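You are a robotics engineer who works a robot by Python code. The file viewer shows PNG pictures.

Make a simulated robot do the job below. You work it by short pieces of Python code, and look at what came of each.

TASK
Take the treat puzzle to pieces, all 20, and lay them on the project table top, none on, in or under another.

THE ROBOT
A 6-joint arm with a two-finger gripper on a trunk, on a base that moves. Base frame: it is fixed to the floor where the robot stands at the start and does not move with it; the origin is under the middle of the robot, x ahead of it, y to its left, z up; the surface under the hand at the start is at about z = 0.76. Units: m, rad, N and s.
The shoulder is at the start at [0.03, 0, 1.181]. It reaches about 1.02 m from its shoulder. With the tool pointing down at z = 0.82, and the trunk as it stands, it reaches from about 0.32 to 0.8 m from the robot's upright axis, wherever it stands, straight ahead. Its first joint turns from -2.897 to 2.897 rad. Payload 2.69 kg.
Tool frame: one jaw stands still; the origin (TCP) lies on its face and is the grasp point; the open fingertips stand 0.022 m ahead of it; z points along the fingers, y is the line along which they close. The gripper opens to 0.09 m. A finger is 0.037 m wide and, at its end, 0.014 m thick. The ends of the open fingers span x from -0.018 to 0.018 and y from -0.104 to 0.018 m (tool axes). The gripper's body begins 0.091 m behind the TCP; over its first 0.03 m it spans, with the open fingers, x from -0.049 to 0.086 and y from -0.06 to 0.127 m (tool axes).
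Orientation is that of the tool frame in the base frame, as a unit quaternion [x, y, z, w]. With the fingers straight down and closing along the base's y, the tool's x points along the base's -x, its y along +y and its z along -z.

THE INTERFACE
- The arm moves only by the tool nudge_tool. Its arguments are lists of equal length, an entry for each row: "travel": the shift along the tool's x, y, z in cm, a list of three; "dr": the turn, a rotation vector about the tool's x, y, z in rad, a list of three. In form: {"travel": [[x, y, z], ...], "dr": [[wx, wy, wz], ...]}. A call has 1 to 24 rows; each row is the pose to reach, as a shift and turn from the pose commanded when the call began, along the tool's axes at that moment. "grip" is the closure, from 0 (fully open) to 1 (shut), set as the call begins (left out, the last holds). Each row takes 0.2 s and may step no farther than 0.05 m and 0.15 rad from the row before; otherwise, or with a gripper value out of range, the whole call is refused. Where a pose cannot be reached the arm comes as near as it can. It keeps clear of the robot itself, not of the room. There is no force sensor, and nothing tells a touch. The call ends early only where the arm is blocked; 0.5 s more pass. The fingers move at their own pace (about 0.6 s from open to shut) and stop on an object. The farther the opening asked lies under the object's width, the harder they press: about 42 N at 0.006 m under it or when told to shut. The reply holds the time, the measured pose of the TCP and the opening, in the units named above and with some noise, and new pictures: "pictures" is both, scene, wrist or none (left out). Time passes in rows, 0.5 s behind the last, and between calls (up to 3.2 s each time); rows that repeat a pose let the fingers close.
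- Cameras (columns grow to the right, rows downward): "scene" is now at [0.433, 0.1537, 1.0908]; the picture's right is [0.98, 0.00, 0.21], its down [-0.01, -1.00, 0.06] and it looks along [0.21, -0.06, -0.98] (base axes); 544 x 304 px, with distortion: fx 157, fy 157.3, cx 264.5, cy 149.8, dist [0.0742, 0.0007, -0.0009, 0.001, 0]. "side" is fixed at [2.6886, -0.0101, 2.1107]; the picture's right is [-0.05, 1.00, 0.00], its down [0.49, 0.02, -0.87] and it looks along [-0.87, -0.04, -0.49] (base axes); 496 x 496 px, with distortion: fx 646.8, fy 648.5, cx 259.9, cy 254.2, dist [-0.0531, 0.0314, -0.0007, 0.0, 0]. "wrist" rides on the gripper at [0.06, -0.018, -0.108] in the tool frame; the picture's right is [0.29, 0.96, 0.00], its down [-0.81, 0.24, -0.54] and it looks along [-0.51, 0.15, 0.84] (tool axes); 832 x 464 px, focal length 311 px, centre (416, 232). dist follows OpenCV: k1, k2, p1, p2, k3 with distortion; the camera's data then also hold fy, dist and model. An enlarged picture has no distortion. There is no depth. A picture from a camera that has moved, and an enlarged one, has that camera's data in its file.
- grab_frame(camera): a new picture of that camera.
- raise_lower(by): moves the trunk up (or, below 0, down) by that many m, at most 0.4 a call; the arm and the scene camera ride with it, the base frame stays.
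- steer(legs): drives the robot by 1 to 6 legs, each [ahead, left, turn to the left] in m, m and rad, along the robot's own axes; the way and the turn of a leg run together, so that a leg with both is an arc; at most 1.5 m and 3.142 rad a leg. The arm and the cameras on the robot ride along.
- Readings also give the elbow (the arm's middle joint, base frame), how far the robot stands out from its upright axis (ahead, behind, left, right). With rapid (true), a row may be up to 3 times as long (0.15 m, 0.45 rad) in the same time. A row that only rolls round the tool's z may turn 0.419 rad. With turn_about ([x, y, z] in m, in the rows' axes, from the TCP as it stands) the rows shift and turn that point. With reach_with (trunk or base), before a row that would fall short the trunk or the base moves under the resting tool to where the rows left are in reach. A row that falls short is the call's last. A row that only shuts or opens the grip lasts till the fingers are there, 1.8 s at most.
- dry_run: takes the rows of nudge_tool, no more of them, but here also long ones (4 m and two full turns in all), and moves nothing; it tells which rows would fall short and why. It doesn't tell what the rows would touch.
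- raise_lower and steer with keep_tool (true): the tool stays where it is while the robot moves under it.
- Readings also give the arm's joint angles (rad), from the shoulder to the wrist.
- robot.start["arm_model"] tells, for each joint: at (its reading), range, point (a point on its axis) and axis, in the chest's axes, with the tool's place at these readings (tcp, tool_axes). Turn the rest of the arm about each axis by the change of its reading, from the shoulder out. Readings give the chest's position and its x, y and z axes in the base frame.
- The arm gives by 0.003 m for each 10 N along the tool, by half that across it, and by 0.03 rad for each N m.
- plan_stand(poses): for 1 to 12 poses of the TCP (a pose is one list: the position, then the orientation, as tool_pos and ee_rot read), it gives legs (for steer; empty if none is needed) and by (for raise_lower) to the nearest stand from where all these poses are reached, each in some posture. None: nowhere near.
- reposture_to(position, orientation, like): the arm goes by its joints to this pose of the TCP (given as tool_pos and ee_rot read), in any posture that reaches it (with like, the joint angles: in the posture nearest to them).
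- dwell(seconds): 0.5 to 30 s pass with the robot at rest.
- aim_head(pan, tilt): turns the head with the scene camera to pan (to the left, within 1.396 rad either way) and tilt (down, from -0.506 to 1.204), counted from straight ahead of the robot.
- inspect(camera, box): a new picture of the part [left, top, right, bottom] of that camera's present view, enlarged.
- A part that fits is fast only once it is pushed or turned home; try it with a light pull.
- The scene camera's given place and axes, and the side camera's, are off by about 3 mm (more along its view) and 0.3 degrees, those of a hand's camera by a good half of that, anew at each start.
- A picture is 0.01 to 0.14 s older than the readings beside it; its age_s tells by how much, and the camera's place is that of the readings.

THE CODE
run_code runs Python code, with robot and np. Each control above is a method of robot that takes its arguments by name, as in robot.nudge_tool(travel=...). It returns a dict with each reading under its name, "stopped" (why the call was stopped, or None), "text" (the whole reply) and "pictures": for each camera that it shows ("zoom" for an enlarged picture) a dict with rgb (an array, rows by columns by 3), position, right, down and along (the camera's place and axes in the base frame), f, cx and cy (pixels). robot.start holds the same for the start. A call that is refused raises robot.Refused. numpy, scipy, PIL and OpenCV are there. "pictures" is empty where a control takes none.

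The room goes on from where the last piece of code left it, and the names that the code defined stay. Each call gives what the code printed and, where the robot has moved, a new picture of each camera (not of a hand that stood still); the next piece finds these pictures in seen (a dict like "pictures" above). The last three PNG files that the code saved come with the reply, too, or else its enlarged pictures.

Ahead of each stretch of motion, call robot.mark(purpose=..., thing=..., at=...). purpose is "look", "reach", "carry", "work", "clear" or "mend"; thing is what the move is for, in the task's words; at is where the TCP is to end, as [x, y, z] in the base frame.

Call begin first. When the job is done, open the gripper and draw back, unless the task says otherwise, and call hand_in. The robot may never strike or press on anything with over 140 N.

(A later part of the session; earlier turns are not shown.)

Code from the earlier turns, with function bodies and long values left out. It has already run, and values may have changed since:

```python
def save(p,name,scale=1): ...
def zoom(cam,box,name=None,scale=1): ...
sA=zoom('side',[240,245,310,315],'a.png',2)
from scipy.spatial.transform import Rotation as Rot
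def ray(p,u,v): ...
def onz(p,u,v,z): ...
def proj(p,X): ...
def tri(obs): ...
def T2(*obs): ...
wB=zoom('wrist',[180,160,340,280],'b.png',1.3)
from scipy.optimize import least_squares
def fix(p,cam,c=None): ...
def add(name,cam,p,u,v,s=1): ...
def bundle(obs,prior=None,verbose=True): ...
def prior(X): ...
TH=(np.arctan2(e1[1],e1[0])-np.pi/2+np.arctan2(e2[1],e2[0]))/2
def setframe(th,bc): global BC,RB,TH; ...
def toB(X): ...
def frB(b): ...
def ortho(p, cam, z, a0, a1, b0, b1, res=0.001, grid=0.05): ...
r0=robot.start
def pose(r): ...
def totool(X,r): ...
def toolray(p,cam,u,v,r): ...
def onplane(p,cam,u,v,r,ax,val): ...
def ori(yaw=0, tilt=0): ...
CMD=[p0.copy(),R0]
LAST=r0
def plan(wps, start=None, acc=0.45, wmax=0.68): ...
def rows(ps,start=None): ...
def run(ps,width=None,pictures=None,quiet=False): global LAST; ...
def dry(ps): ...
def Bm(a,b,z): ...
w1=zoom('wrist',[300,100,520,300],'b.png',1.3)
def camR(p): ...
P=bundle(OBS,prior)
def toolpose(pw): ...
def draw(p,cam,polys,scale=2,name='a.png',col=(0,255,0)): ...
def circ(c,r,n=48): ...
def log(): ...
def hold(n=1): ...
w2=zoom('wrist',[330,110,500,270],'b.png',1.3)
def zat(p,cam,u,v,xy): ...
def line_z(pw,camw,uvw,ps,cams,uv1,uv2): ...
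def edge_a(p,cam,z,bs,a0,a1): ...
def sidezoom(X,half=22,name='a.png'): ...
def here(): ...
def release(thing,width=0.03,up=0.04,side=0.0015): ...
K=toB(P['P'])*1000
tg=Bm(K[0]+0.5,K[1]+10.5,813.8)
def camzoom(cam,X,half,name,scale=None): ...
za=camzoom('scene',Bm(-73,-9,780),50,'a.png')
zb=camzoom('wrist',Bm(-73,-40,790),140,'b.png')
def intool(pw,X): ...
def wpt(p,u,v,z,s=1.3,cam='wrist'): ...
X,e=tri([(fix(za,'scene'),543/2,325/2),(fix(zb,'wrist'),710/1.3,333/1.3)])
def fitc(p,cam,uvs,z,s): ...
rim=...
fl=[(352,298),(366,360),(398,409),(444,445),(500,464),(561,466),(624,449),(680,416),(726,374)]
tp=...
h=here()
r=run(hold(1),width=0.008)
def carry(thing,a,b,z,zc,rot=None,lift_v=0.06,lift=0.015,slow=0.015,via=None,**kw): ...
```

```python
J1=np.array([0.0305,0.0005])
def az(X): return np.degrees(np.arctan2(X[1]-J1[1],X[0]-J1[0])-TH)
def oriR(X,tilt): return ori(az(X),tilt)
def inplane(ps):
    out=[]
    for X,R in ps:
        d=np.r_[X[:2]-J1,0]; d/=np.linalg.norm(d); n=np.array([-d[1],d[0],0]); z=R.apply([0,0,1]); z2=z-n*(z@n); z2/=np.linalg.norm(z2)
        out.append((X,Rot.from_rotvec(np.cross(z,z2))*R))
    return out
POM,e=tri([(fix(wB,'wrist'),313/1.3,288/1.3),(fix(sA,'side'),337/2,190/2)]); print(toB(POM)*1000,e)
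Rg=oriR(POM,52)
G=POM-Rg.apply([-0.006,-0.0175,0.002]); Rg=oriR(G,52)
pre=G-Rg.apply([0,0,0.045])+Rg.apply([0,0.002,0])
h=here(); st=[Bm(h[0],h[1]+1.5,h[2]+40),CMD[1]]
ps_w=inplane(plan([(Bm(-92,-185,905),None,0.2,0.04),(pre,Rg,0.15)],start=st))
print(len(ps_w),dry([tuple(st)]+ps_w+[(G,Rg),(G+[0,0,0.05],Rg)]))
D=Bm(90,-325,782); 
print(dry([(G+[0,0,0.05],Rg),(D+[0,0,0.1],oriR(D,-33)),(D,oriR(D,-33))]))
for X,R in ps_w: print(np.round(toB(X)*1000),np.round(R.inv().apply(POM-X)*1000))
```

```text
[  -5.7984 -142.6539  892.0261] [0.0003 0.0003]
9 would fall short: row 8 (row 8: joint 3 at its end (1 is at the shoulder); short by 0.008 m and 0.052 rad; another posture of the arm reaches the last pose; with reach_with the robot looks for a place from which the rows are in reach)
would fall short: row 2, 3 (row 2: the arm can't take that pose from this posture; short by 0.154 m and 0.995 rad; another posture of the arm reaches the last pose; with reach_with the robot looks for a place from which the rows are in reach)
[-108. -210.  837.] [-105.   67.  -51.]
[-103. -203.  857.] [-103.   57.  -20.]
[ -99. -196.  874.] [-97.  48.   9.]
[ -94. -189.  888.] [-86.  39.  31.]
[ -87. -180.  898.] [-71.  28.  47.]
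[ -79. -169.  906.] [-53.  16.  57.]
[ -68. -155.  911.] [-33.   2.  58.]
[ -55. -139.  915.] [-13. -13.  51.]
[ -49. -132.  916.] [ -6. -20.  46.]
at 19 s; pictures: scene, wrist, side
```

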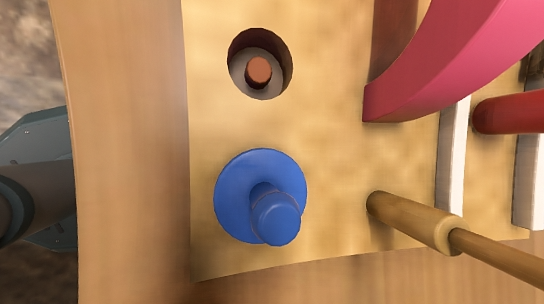

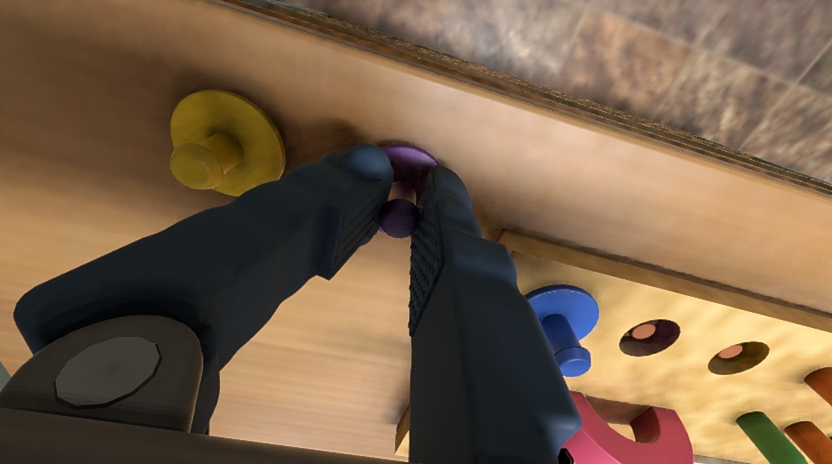

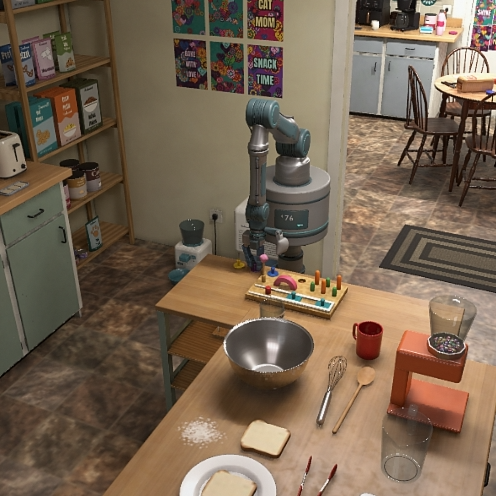

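```python
AM=r0['arm_model']; JI=[0,1,3,4,5,6]
Q0=np.array(AM['at'])[JI]; AX=np.array(AM['axis'])[JI]; AX/=np.linalg.norm(AX,axis=1)[:,None]; PT=np.array(AM['point'])[JI]; RG=np.array(AM['range'])[JI]
T0=np.array(AM['tcp']); U_,_,V_=np.linalg.svd(np.array(AM['tool_axes']).T); RT0=U_@V_
def fk(q,r=None):
    r=r or LAST
    p=T0.copy();R=RT0.copy()
    for i in range(5,-1,-1):
        M=Rot.from_rotvec(AX[i]*(q[i]-Q0[i])).as_matrix(); p=PT[i]+M@(p-PT[i]); R=M@R
    C=np.array(r['chest axes']).T
    return np.array(r['chest position'])+C@p,Rot.from_matrix(C@R)
def qnow(): return np.array(LAST['joint angles'])[JI]
def ik(X,R,q0):
    def f(q):
        p,Q=fk(q); return np.r_[(p-X),0.2*(R.inv()*Q).as_rotvec(),0.002*(q-q0)]
    s=least_squares(f,q0); return s.x,np.linalg.norm(s.fun[:6])
def check(ps,q=None,show=True):
    q=qnow() if q is None else q; out=[]
    for X,R in ps:
        q,e=ik(X,R,q); out.append(q)
        if show: print(np.round(toB(X)*1000),np.round(q,2),'err %.4f'%e,'LIMIT' if np.any(q<RG[:,0]+.03) or np.any(q>RG[:,1]-.03) else '')
    return np.array(out)
print(fk(qnow())[0],LAST['tool_pos'],qnow())
qq=check(ps_w+[(G,Rg),(G+[0,0,.04],Rg)])
tl=np.linspace(52,-33,10)
qq=check([(X,oriR(X,t)) for X,t in zip(np.linspace(G+[0,0,.04],D+[0,0,.05],10),tl)]+[(D,oriR(D,-33))],qq[-1])
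```

```text
[ 0.4041 -0.135   0.793 ] [0.4062, -0.1343, 0.7908] [0.344 0.899 2.203 0.002 0.038 0.028]
[-108. -210.  837.] [ 0.32  0.78  2.25 -0.02  0.07  0.06] err 0.0000 
[-103. -203.  857.] [ 0.31  0.72  2.33  0.03 -0.05  0.01] err 0.0000 
[ -99. -196.  874.] [ 0.29  0.67  2.4   0.01 -0.2   0.02] err 0.0000 
[ -94. -189.  888.] [ 0.27  0.65  2.47  0.01 -0.37  0.01] err 0.0000 
[ -87. -180.  898.] [ 0.25  0.65  2.51  0.01 -0.54  0.01] err 0.0000 
[ -79. -169.  906.] [ 0.23  0.68  2.55  0.01 -0.72  0.01] err 0.0000 LIMIT
[ -68. -155.  911.] [ 0.2   0.72  2.56  0.01 -0.9   0.  ] err 0.0000 LIMIT
[ -55. -139.  915.] [ 0.17  0.78  2.55  0.01 -1.06  0.  ] err 0.0000 LIMIT
[ -49. -132.  916.] [ 0.16  0.8   2.54  0.01 -1.1   0.  ] err 0.0000 LIMIT
[ -14. -126.  889.] [ 0.17  0.88  2.42  0.01 -1.06 -0.  ] err 0.0000 
[ -14. -126.  929.] [ 0.17  0.75  2.46  0.01 -0.98 -0.  ] err 0.0000 
[ -14. -126.  929.] [ 0.17  0.75  2.46  0.01 -0.98 -0.  ] err 0.0000 
[  -2. -148.  918.] [ 0.21  0.71  2.38  0.01 -0.69 -0.  ] err 0.0000 
[   9. -170.  907.] [ 0.26  0.69  2.28  0.01 -0.41 -0.01] err 0.0000 
[  21. -193.  896.] [ 0.3   0.71  2.15  0.02 -0.14 -0.02] err 0.0000 
[  32. -215.  886.] [ 0.35  0.76  2.   -0.02  0.13  0.02] err 0.0000 
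[  44. -237.  875.] [ 0.39  0.83  1.83 -0.    0.39  0.01] err 0.0000 
[  55. -259.  864.] [ 0.42  0.93  1.64 -0.    0.66  0.  ] err 0.0000 
[  67. -281.  853.] [ 0.46  1.05  1.42 -0.    0.92  0.  ] err 0.0000 
[  78. -303.  843.] [0.5  1.19 1.15 0.   1.21 0.  ] err 0.0000 
[  90. -325.  832.] [0.53 1.4  0.78 0.   1.54 0.  ] err 0.0000 
[  90. -325.  782.] [0.53 1.52 0.67 0.   1.53 0.  ] err 0.0000
at 19 s; pictures: none, as the robot has not moved
```

```python
Rg=oriR(POM,46)
G=POM-Rg.apply([-0.007,-0.0170,0.002]); Rg=oriR(G,46)
pre=G+Rg.apply([-0.018,0.003,-0.030])
ps_w=inplane(plan([(Bm(-85,-190,925),None,0.2,0.05),(pre,Rg,0.15)],start=st))
print(len(ps_w),dry([tuple(st)]+ps_w+[(G,Rg),(G+[0,0,0.05],Rg)]))
qq=check(ps_w+[(G,Rg),(G+[0,0,.04],Rg)])
for X,R in ps_w: print(np.round(toB(X)*1000),np.round(R.inv().apply(POM-X)*1000))
D=Bm(55,-330,784)
qq=check([(X,oriR(X,t)) for X,t in zip(np.linspace(G+[0,0,.04],D+[0,0,.04],6),np.linspace(46,-39,6))]+[(D,oriR(D,-39))],qq[-1])
```

```text
9 every row is in reach
[-108. -211.  837.] [ 0.33  0.78  2.25 -0.01  0.09  0.06] err 0.0000 
[-102. -206.  859.] [ 0.31  0.72  2.3  -0.06  0.02  0.1 ] err 0.0001 
[ -95. -200.  885.] [ 0.3   0.64  2.37  0.02 -0.1   0.  ] err 0.0000 
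[ -87. -192.  903.] [ 0.28  0.6   2.43  0.01 -0.23 -0.  ] err 0.0000 
[ -77. -181.  915.] [ 0.26  0.59  2.47  0.01 -0.38 -0.  ] err 0.0000 
[ -64. -167.  922.] [ 0.23  0.61  2.49  0.01 -0.54 -0.  ] err 0.0000 
[ -46. -149.  923.] [ 0.2   0.65  2.49  0.01 -0.7  -0.  ] err 0.0000 
[ -31. -132.  922.] [ 0.17  0.7   2.47  0.01 -0.8   0.  ] err 0.0000 
[ -24. -126.  922.] [ 0.16  0.71  2.45  0.01 -0.83  0.  ] err 0.0000 
[ -15. -127.  888.] [ 0.17  0.82  2.4   0.01 -0.88 -0.  ] err 0.0000 
[ -15. -127.  928.] [ 0.17  0.7   2.43  0.01 -0.79 -0.  ] err 0.0000 
[-108. -211.  837.] [-104.   68.  -52.]
[-102. -206.  859.] [-101.   61.  -22.]
[ -95. -200.  885.] [-92.  52.  14.]
[ -87. -192.  903.] [-76.  42.  39.]
[ -77. -181.  915.] [-57.  31.  54.]
[ -64. -167.  922.] [-34.  17.  58.]
[ -46. -149.  923.] [-11.  -0.  50.]
[ -31. -132.  922.] [  5. -15.  37.]
[ -24. -126.  922.] [ 11. -20.  31.]
[ -15. -127.  928.] [ 0.17  0.7   2.43  0.01 -0.79 -0.  ] err 0.0000 
[  -1. -168.  908.] [ 0.25  0.67  2.27  0.01 -0.31 -0.01] err 0.0000 
[  13. -208.  887.] [ 0.33  0.74  2.04 -0.01  0.16  0.02] err 0.0000 
[  27. -249.  866.] [ 0.41  0.88  1.74 -0.    0.6   0.  ] err 0.0000 
[  41. -289.  845.] [ 0.48  1.09  1.38 -0.    1.06  0.  ] err 0.0000 
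[  55. -330.  824.] [0.55 1.4  0.85 0.   1.57 0.  ] err 0.0001 
[  55. -330.  784.] [0.55 1.49 0.76 0.   1.57 0.  ] err 0.0000
at 19 s; pictures: scene, wrist, side
```

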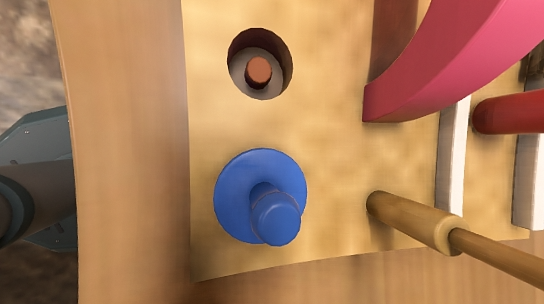

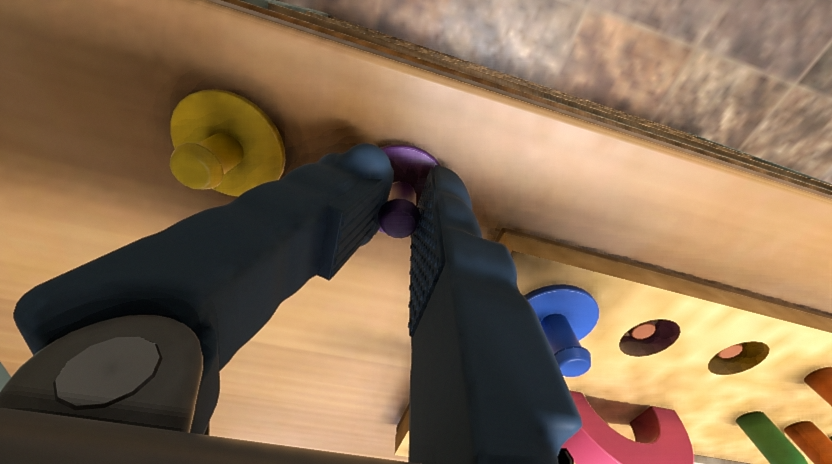

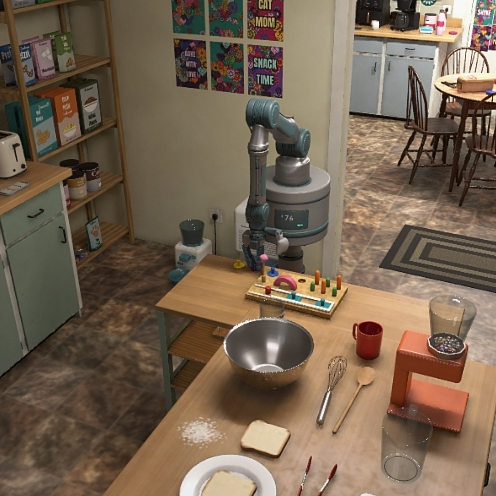

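```python
release('treat puzzle: purple lid')
pre=G+Rg.apply([-0.016,0.003,-0.037])
robot.mark(purpose='reach',thing='treat puzzle: wand',at=G.tolist())
run(inplane(plan([(Bm(-85,-190,928),None,0.2,0.05),(pre,Rg,0.15)])),width=0.052); pt,Rt=log()
wz=camzoom('wrist',POM,110,'b.png')
sz=sidezoom(POM,30)
print(Rt.inv().apply(POM-pt)*1000,proj(fix(wz,'wrist'),POM)*1.3)
```

```text
t 20.3 rows 4 B [-112.9 -213.9  830. ] err(tool) mm [ 2.9 -0.4 -1.5] deg [ 0.    0.   -0.18] w 0.0302 
t 22.9 rows 9 B [ -31.5 -130.1  925.5] err(tool) mm [ 1.  -2.7 -0.9] deg [-0.15 -0.15  0.15] w 0.0521 
   from cam: B [ -32.3 -129.5  926.3] off [-1.7 -2.3  0.7] [-0.28 -0.12  0.17]
[  8.4695 -18.675   40.4194] [540.6635 301.6211]
at 23 s; pictures: scene, wrist, side, b.png, a.png
```

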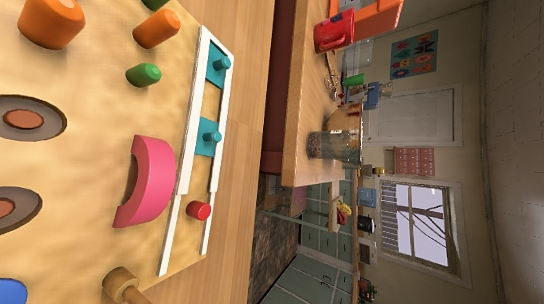

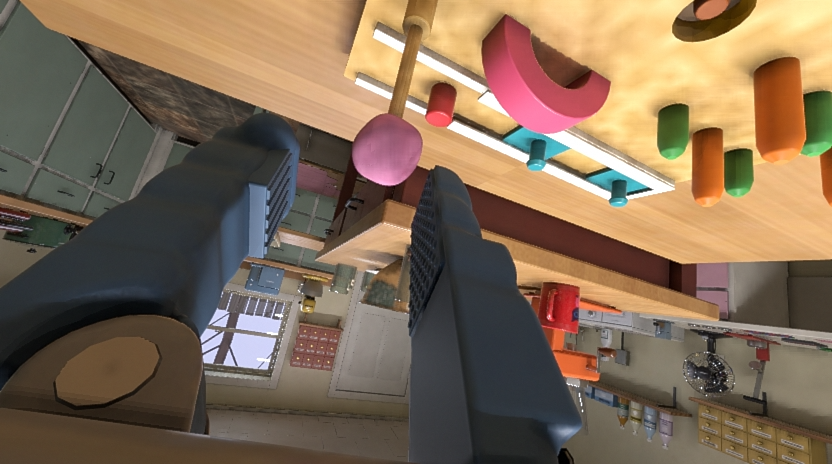

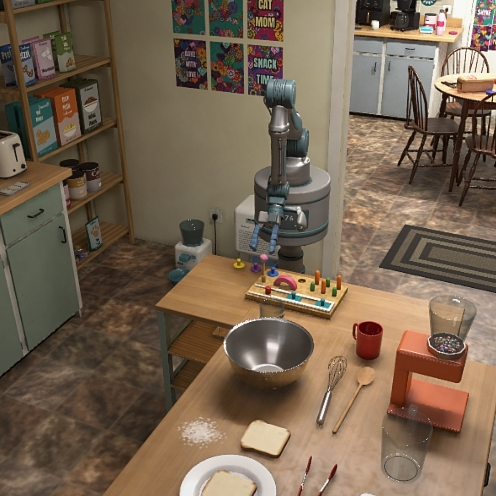

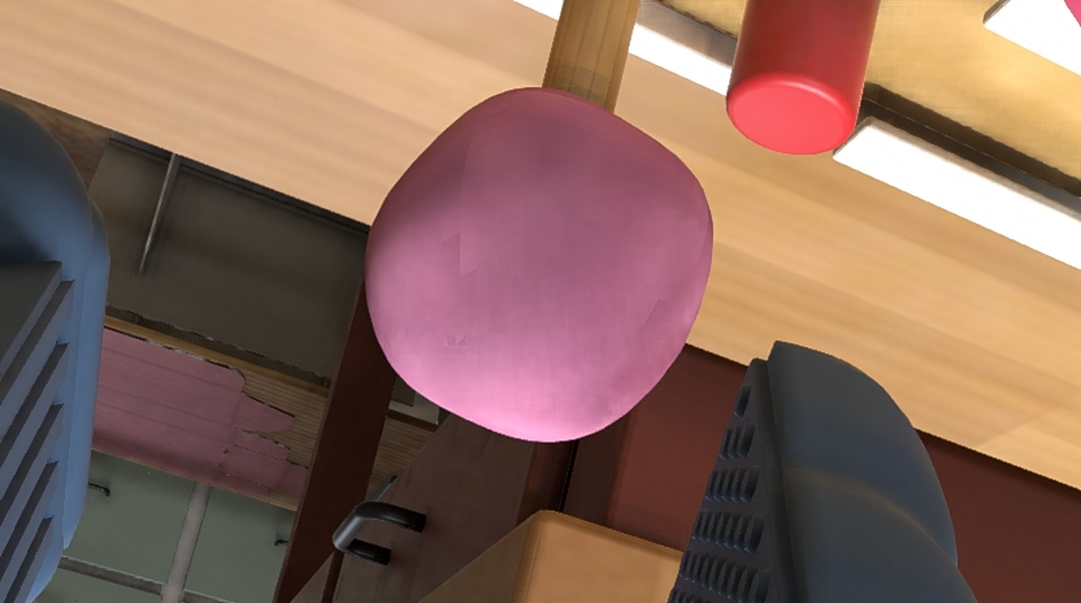

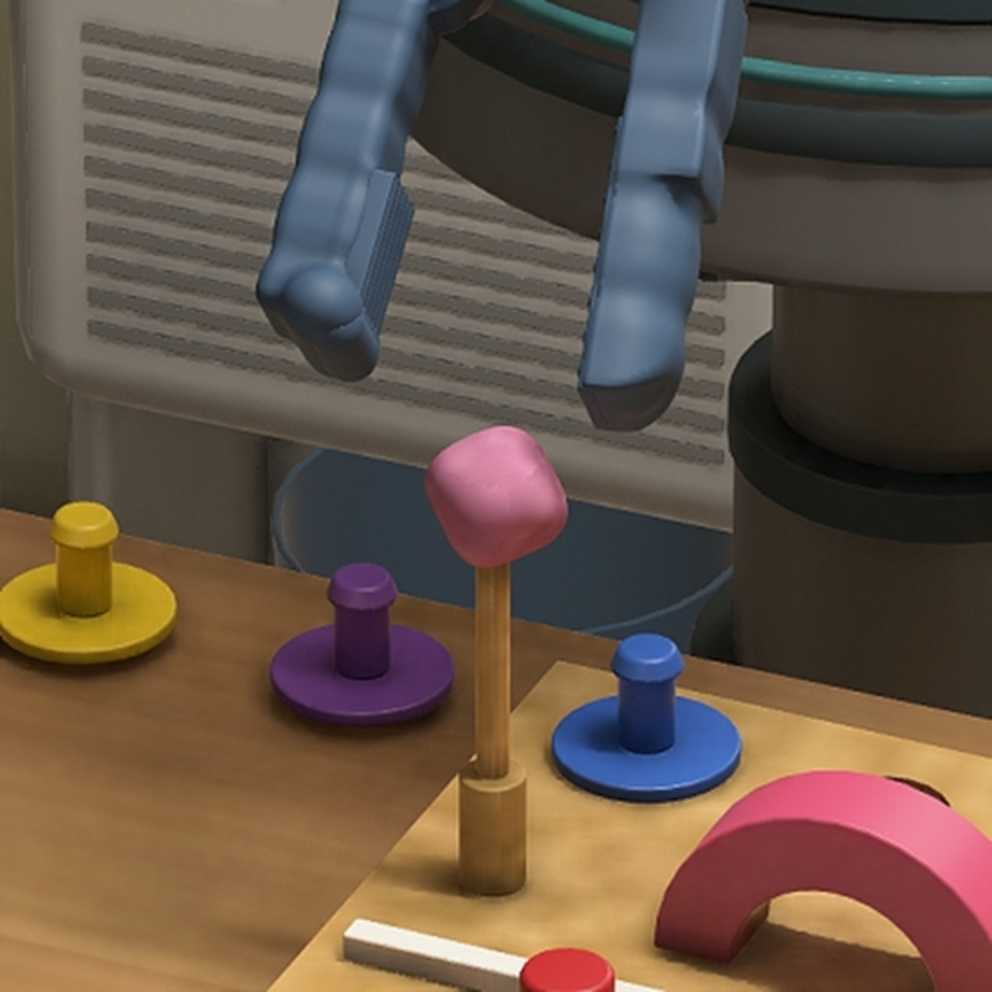

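```python
X,e=tri([(fix(wz,'wrist'),540/1.3,265/1.3),(fix(sz,'side'),497/2,497/2)]); print(toB(X)*1000,e*1000,intool(wz,X))
def goto_rel(pw,X,want):
    # commanded pose that brings point X (seen in pw) to 'want' (mm, tool axes)
    return CMD[0]+CMD[1].apply((intool(pw,X)-np.array(want))/1000)
G2=goto_rel(wz,X,[-6,-17.0,2])
mid=G2+CMD[1].apply([-0.003,0.002,-0.008])
run(inplane(plan([(mid,None,0.08,0.005),(G2,None,0.04)]))); log()
r=run(hold(1),width=0.022); log()
wz2=camzoom('wrist',POM,110,'b.png')
sz2=sidezoom(POM-[0,0,0.03],30)
```

```text
[  -9.0329 -144.0466  889.7922] [0.2592 0.2592] [ 12.4681 -19.3908  39.4755]
t 24.0 rows 4 B [ -18.4 -128.6  887.4] err(tool) mm [ 0.9 -1.6 -2.5] deg [-0.14  0.02 -0.31] w 0.0521 
   from cam: B [ -19.3 -128.7  886.6] off [-2.9 -2.2  0.3] [-0.07  0.08 -0.27]
t 24.8 rows 1 B [ -17.5 -128.2  886.2] err(tool) mm [ 1.  -1.5 -1. ] deg [0.19 0.03 0.17] w 0.0296 
   from cam: B [ -18.6 -129.9  885.8] off [-2.3 -3.4 -0.5] [0.15 0.09 0.31]
at 25 s; pictures: scene, wrist, side, b.png, a.png
```

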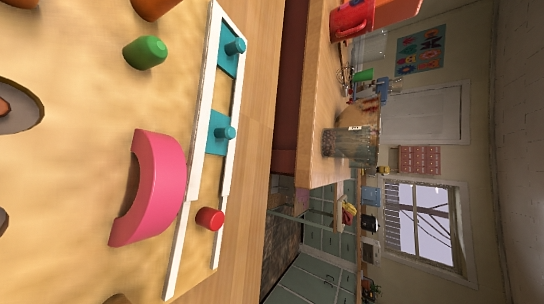

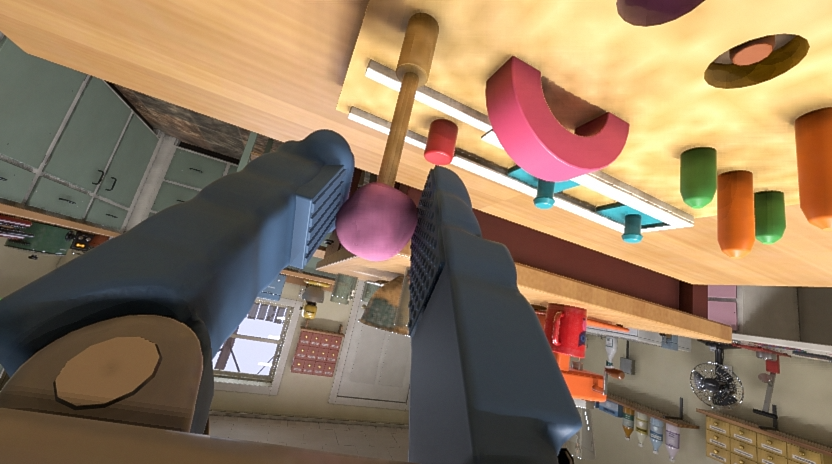

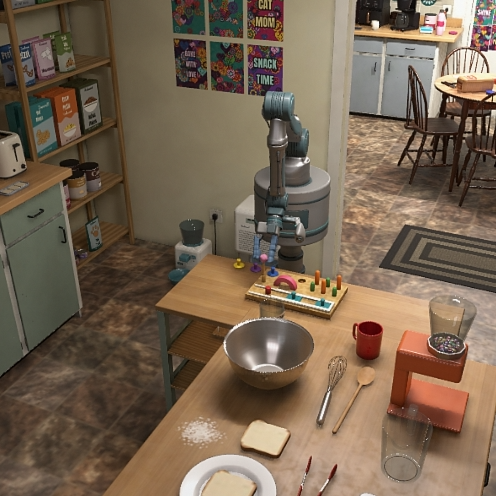

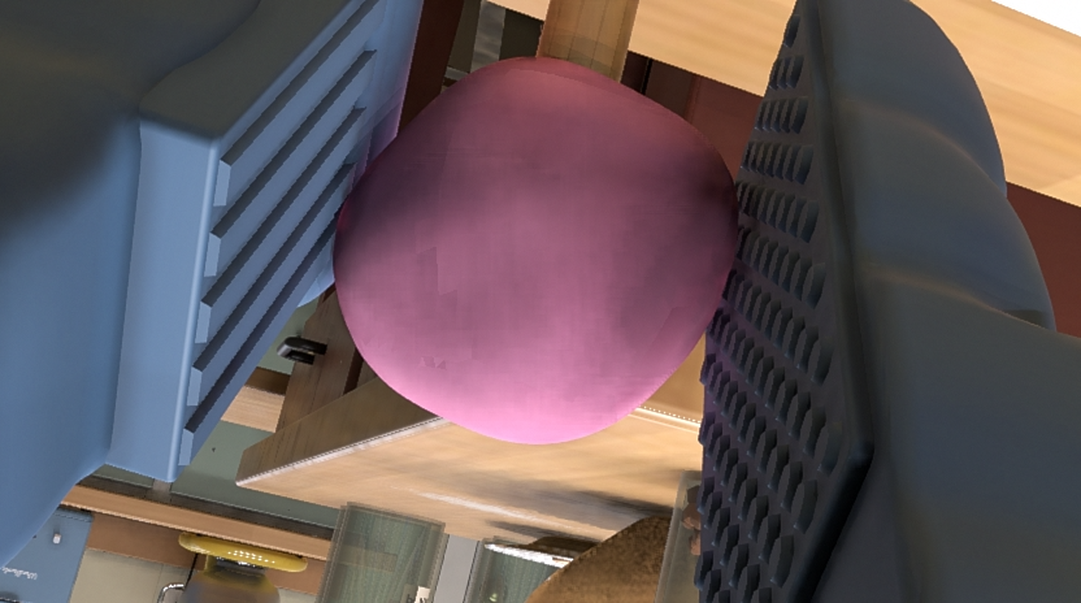

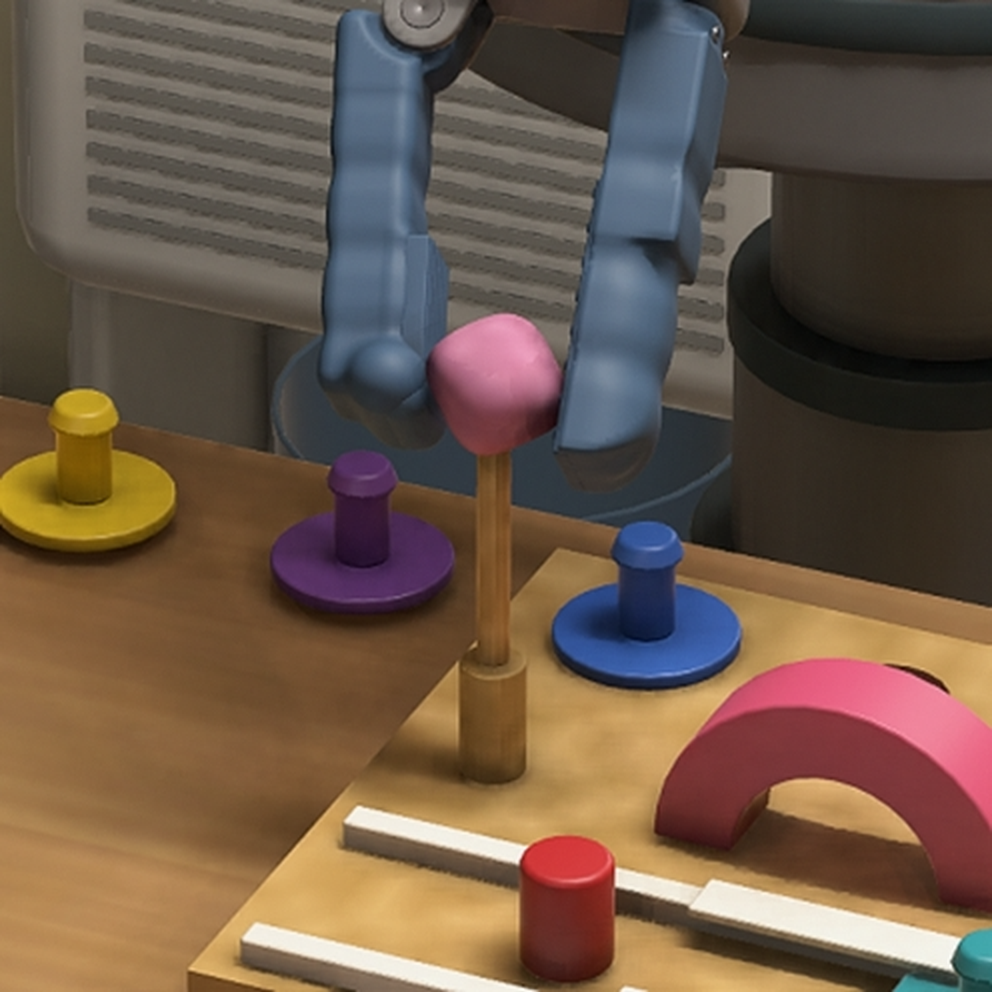

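```python
Gw=CMD[0].copy()
robot.mark(purpose='work',thing='treat puzzle: wand',at=(Gw+[0,0,0.02]).tolist())
run(plan([(Gw+[0,0,0.02],None,0.03)])); log()
sz3=sidezoom(POM-[0,0,0.05],30)
```

```text
t 26.0 rows 4 B [ -17.5 -127.3  907. ] err(tool) mm [ 0.3 -0.6 -1.4] deg [0.3  0.12 0.12] w 0.0296 
   from cam: B [ -19.3 -128.5  908.8] off [-2.9 -2.1  2.5] [0.13 0.13 0.19]
at 26 s; pictures: scene, wrist, side, a.png
```

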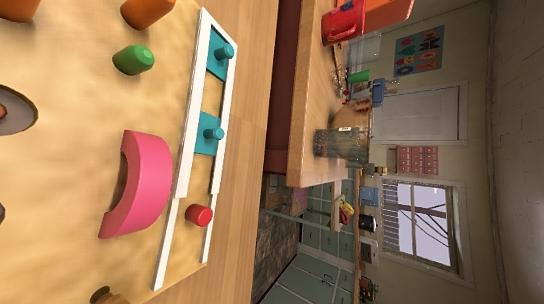

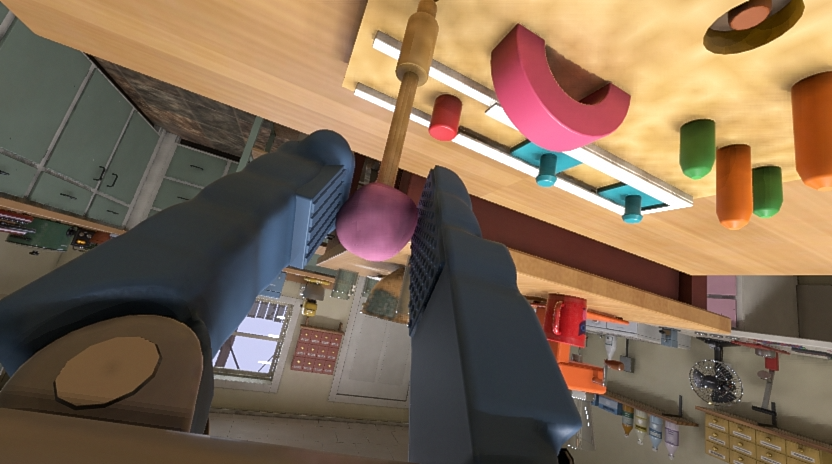

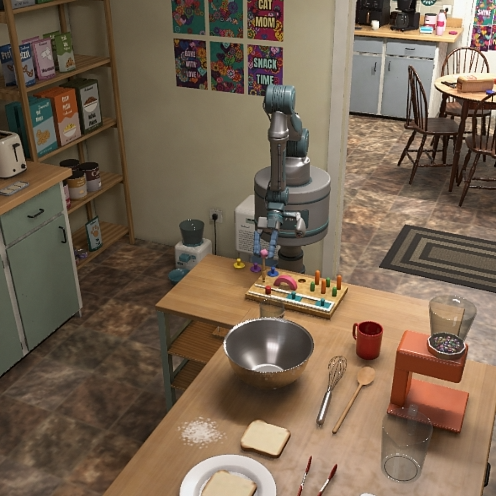

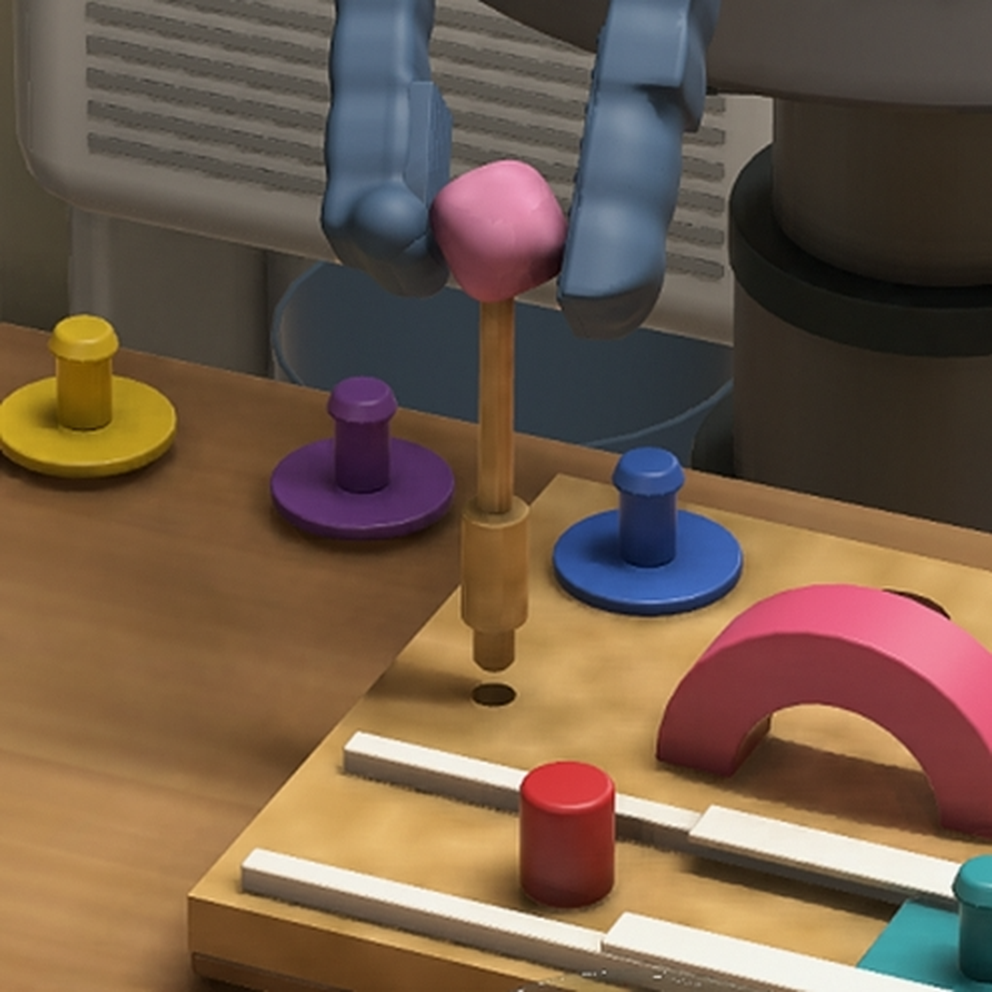

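```python
D=Bm(50,-325,792); h=here()
ps=plan([(Bm(h[0]+5,h[1]-15,h[2]+18),oriR(CMD[0],44),0.15,0.02),(Bm(42,-310,900),None,0.2,0.06),(D+[0,0,0.025],oriR(D,-36),0.15,0),(D,None,0.04)])
ps=inplane(ps)
axis_t=CMD[1].inv().apply([0,0,-1]); pom_t=np.array([-.006,-.015,.002])
for X,R in ps: print(np.round(toB(X)*1000),'foot',np.round(toB(X+R.apply(pom_t+0.116*axis_t))*1000))
print(dry(ps)); qq=check(ps,show=False); print(qq[-1], np.abs(np.diff(qq,axis=0)).max(0))
```

```text
[ -14. -134.  914.] foot [  -7. -148.  801.]
[  -6. -158.  922.] foot [  -9. -176.  809.]
[   3. -185.  918.] foot [ -16. -206.  807.]
[  10. -208.  915.] foot [ -23. -229.  807.]
[  16. -229.  912.] foot [ -31. -249.  810.]
[  23. -249.  909.] foot [ -39. -268.  814.]
[  29. -268.  905.] foot [ -45. -284.  819.]
[  34. -284.  898.] foot [ -51. -297.  823.]
[  39. -298.  888.] foot [ -55. -306.  824.]
[  43. -309.  874.] foot [ -59. -314.  822.]
[  46. -318.  854.] foot [ -61. -318.  816.]
[  49. -323.  828.] foot [ -62. -320.  802.]
[  50. -325.  815.] foot [ -62. -321.  793.]
[  50. -325.  807.] foot [ -62. -321.  786.]
[  50. -325.  799.] foot [ -62. -321.  778.]
[  50. -325.  792.] foot [ -62. -321.  771.]
every row is in reach
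[0.5432 1.3967 0.9297 0.001  1.4427 0.0017] [0.0556 0.1408 0.1935 0.0398 0.2327 0.0315]
at 26 s; pictures: scene, wrist, side
```

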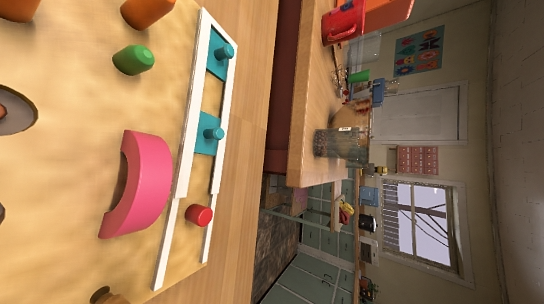

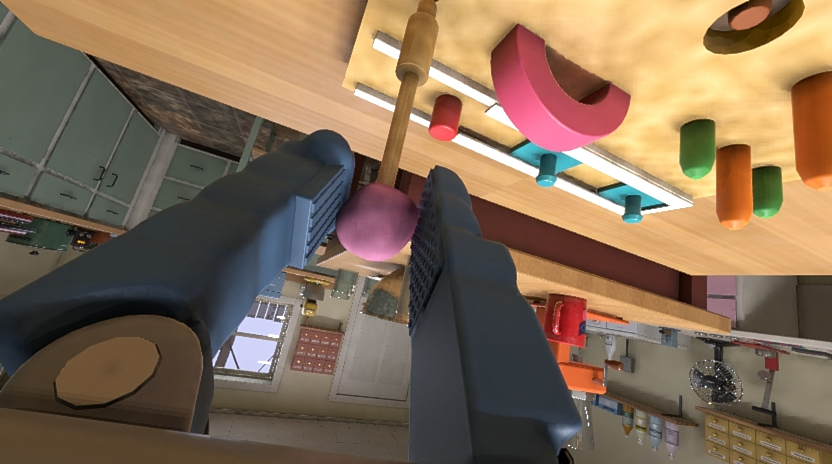

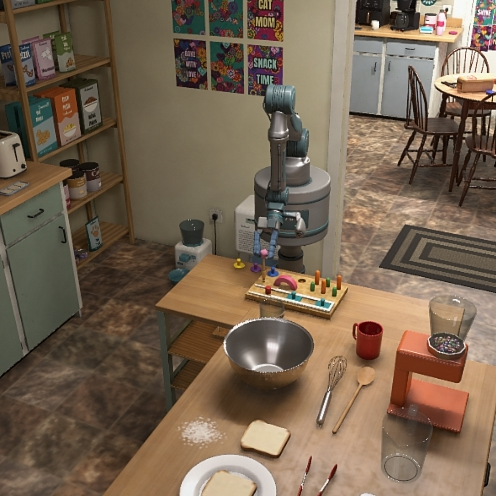

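```python
robot.mark(purpose='carry',thing='treat puzzle: wand',at=D.tolist())
run(ps); log()
sz4=sidezoom(Bm(0,-325,775),28)
```

```text
t 30.4 rows 16 B [  49.6 -326.8  792.9] err(tool) mm [ 0.6 -1.9 -0.7] deg [-0.03 -0.08  0.09] w 0.0296 
   from cam: B [  49.7 -326.3  793.8] off [-0.3 -1.3  1.8] [0.03 0.05 0.13]
at 30 s; pictures: scene, wrist, side, a.png
```

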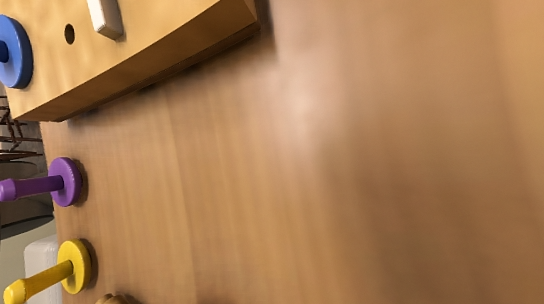

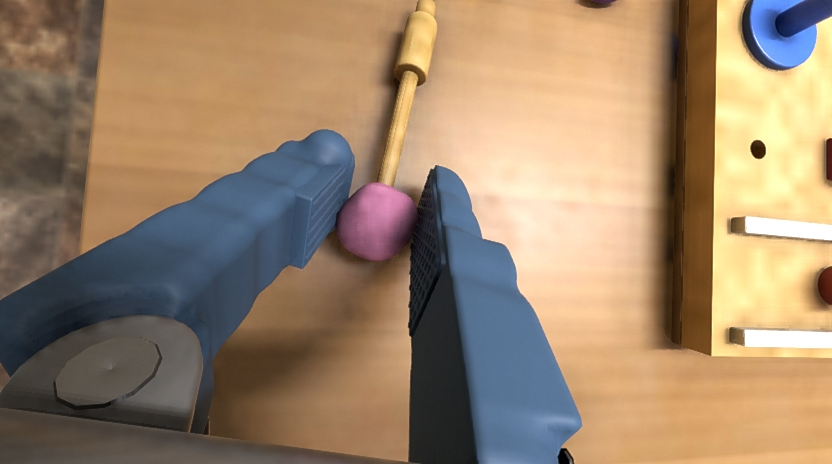

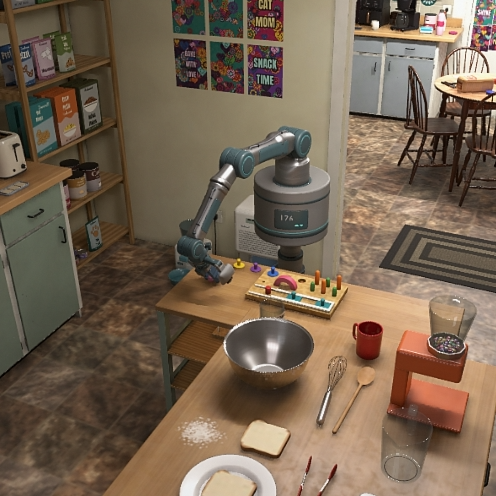

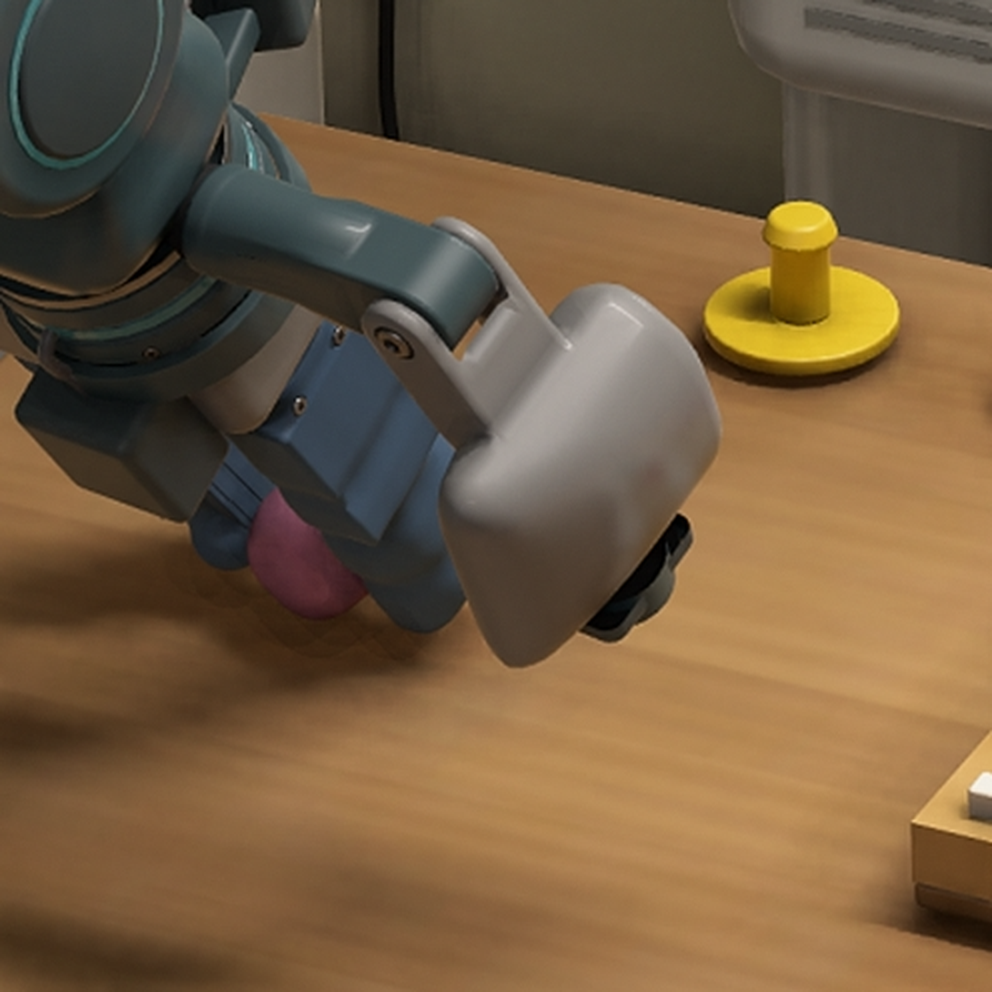

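```python
c=CMD[0].copy(); yv=CMD[1].apply([0,1,0]); end=c+yv*0.002+[0,0,0.045]
robot.mark(purpose='clear',thing='treat puzzle: wand',at=end.tolist())
r=run(hold(2)+plan([(c+yv*0.002+[0,0,0.003],None,0.03,0.001),(end,None,0.12)]),width=0.039,pictures='wrist')
save(r['pictures']['wrist'],'c.png')
K=toB(P['B'])*1000
tg=Bm(K[0]+1,K[1]+11.5,814.5)
robot.mark(purpose='reach',thing='treat puzzle: blue lid',at=tg.tolist())
h=here()
run(inplane(plan([(Bm(h[0]-10,h[1]+15,875),None,0.2,0.03),(Bm(K[0]+1,K[1]+11.5,875),ori(0),0.22,0.025),(tg+[0,0,0.033],None,0.1)])),width=0.03); log()
zb=camzoom('wrist',P['B'],110,'b.png')
sz4=sidezoom(Bm(0,-325,775),28)
```

```text
t 32.5 rows 6 B [  49.5 -324.2  836.7] err(tool) mm [ 0.3 -1.3  0.6] deg [ 0.04  0.03 -0.  ] w 0.039 
t 34.7 rows 9 B [ -75.5 -120.6  847.4] err(tool) mm [3.3 0.5 0.1] deg [0.   0.   0.07] w 0.0298 
   from cam: B [ -75.2 -120.2  848.6] off [-3.   1.   1.1] [-0.05  0.11  0.11]
at 35 s; pictures: scene, wrist, side, c.png, b.png, a.png
```

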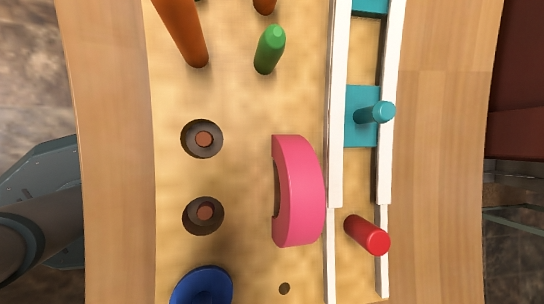

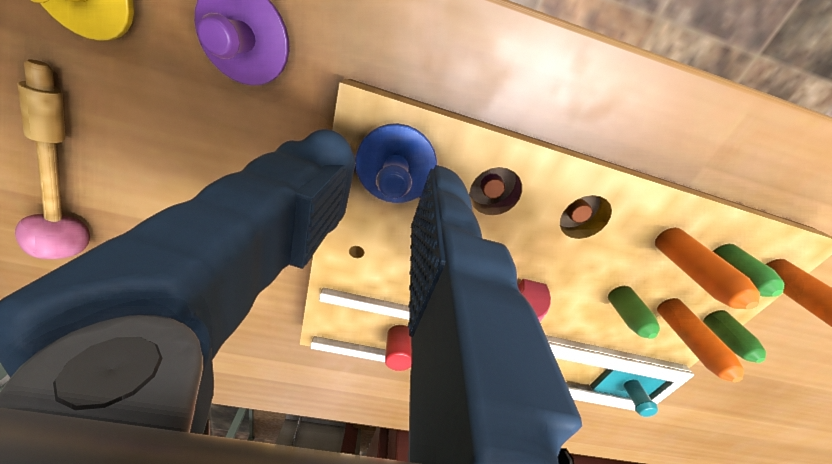

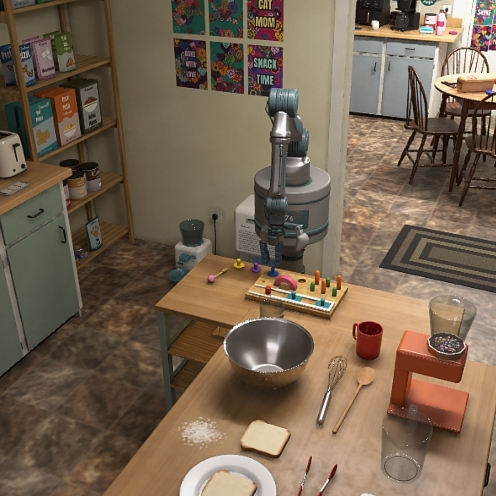

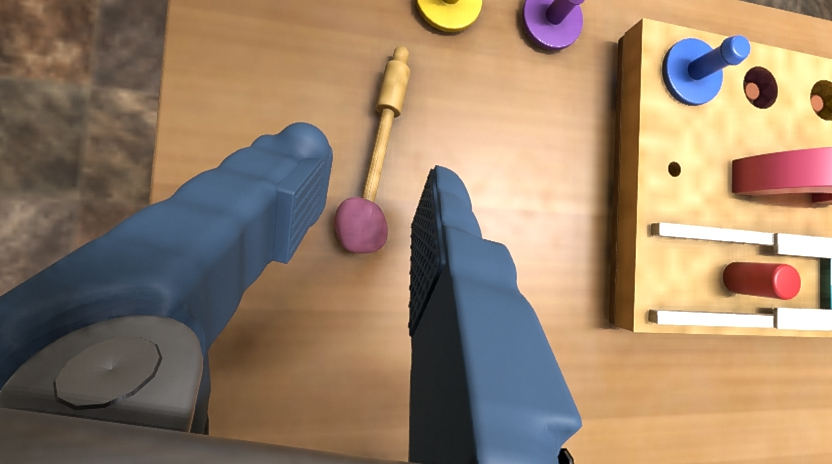

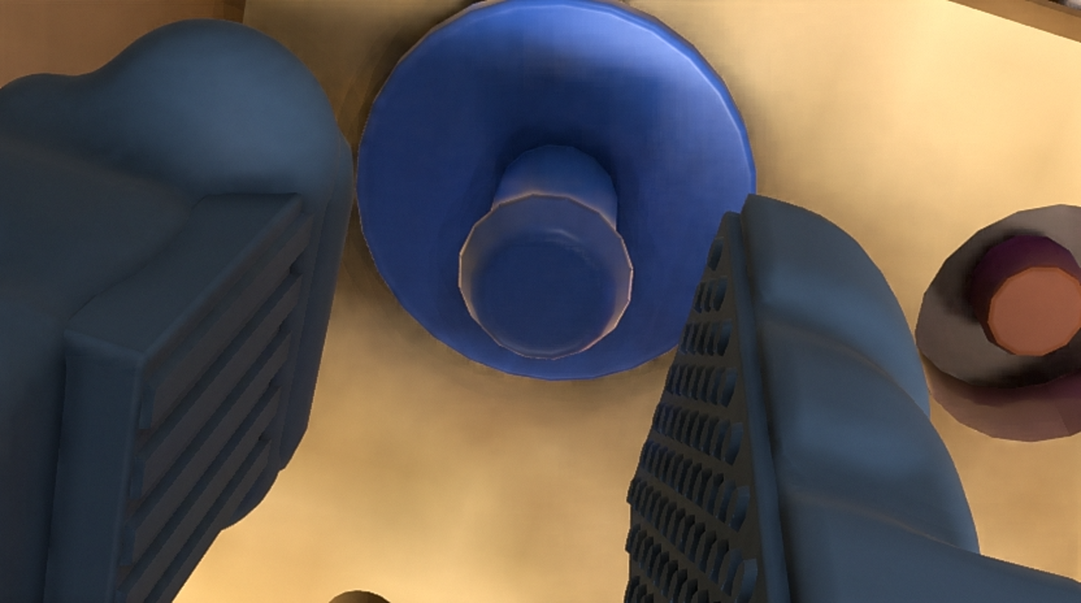

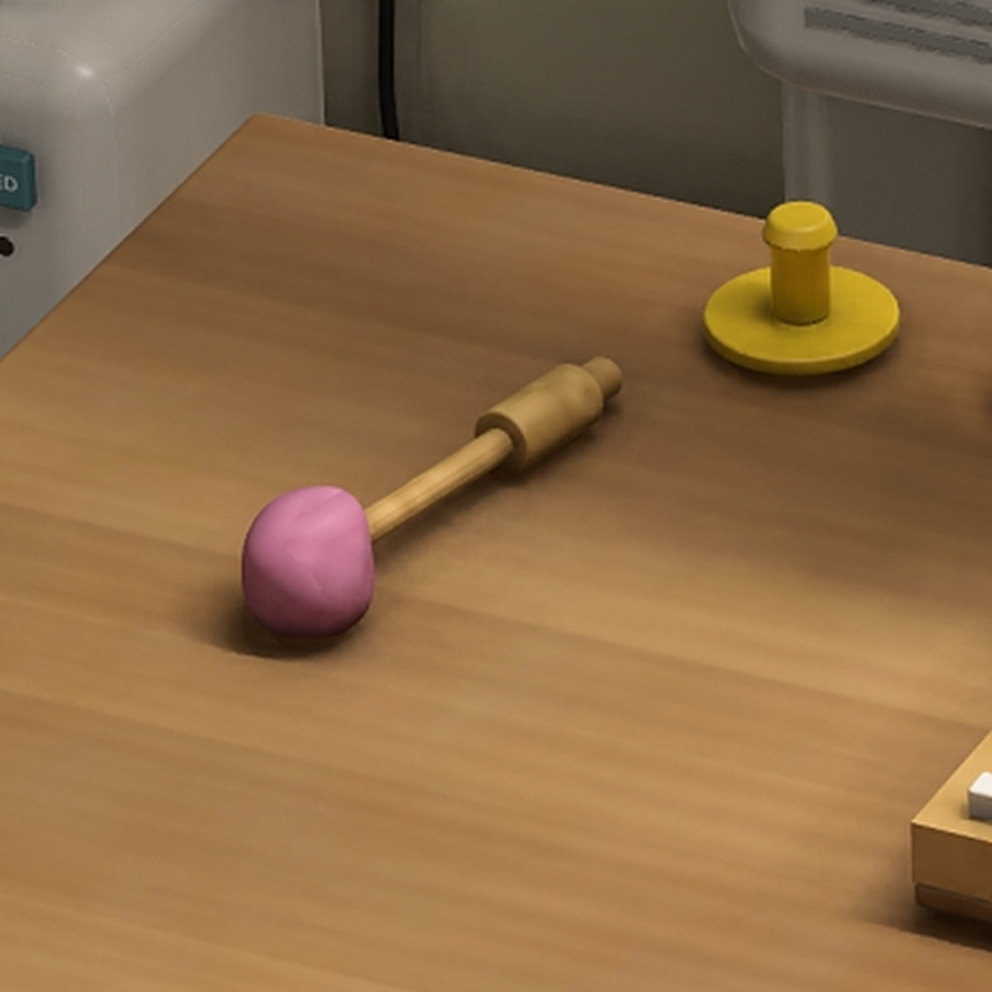

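```python
X=wpt(zb,544,293,817.4); print(toB(X)*1000,intool(zb,X))
tg=goto_rel(zb,X,[0,-9.0,-1.5]); print(toB(tg)*1000)
run(plan([(tg,None,0.08)])); log()
r=run(hold(1),width=0.008)
assert 0.012<r['grip_width']<0.018
carry('treat puzzle: blue lid',-40,-222,790,840,slow=0.012)
s4=sidezoom(CMD[0]-[0,0,0.005],30)
```

```text
[ -74.1287 -132.5822  817.4   ] [ -1.1209 -12.4348  31.1911]
[ -71.0053 -124.5821  814.8089]
t 35.8 rows 3 B [ -73.4 -123.5  815.9] err(tool) mm [ 2.4  1.1 -1.1] deg [-0.11  0.02  0.18] w 0.0298 
   from cam: B [ -73.1 -124.9  815.8] off [-2.  -0.3  1. ] [-0.1   0.05  0.23]
t 36.6 rows 1 B [ -73.2 -123.8  817.4] err(tool) mm [ 2.2  0.7 -2.6] deg [-0.11  0.02  0.18] w 0.0147 
t 38.5 rows 8 B [ -40.2 -220.6  794. ] err(tool) mm [ 0.2  1.4 -4. ] deg [-0.32  0.18  0.18] w 0.0146 
   from cam: B [ -41.9 -221.4  794.2] off [-1.9  0.6  4.2] [-0.24  0.05  0.2 ]
at 39 s; pictures: scene, wrist, side, a.png
```

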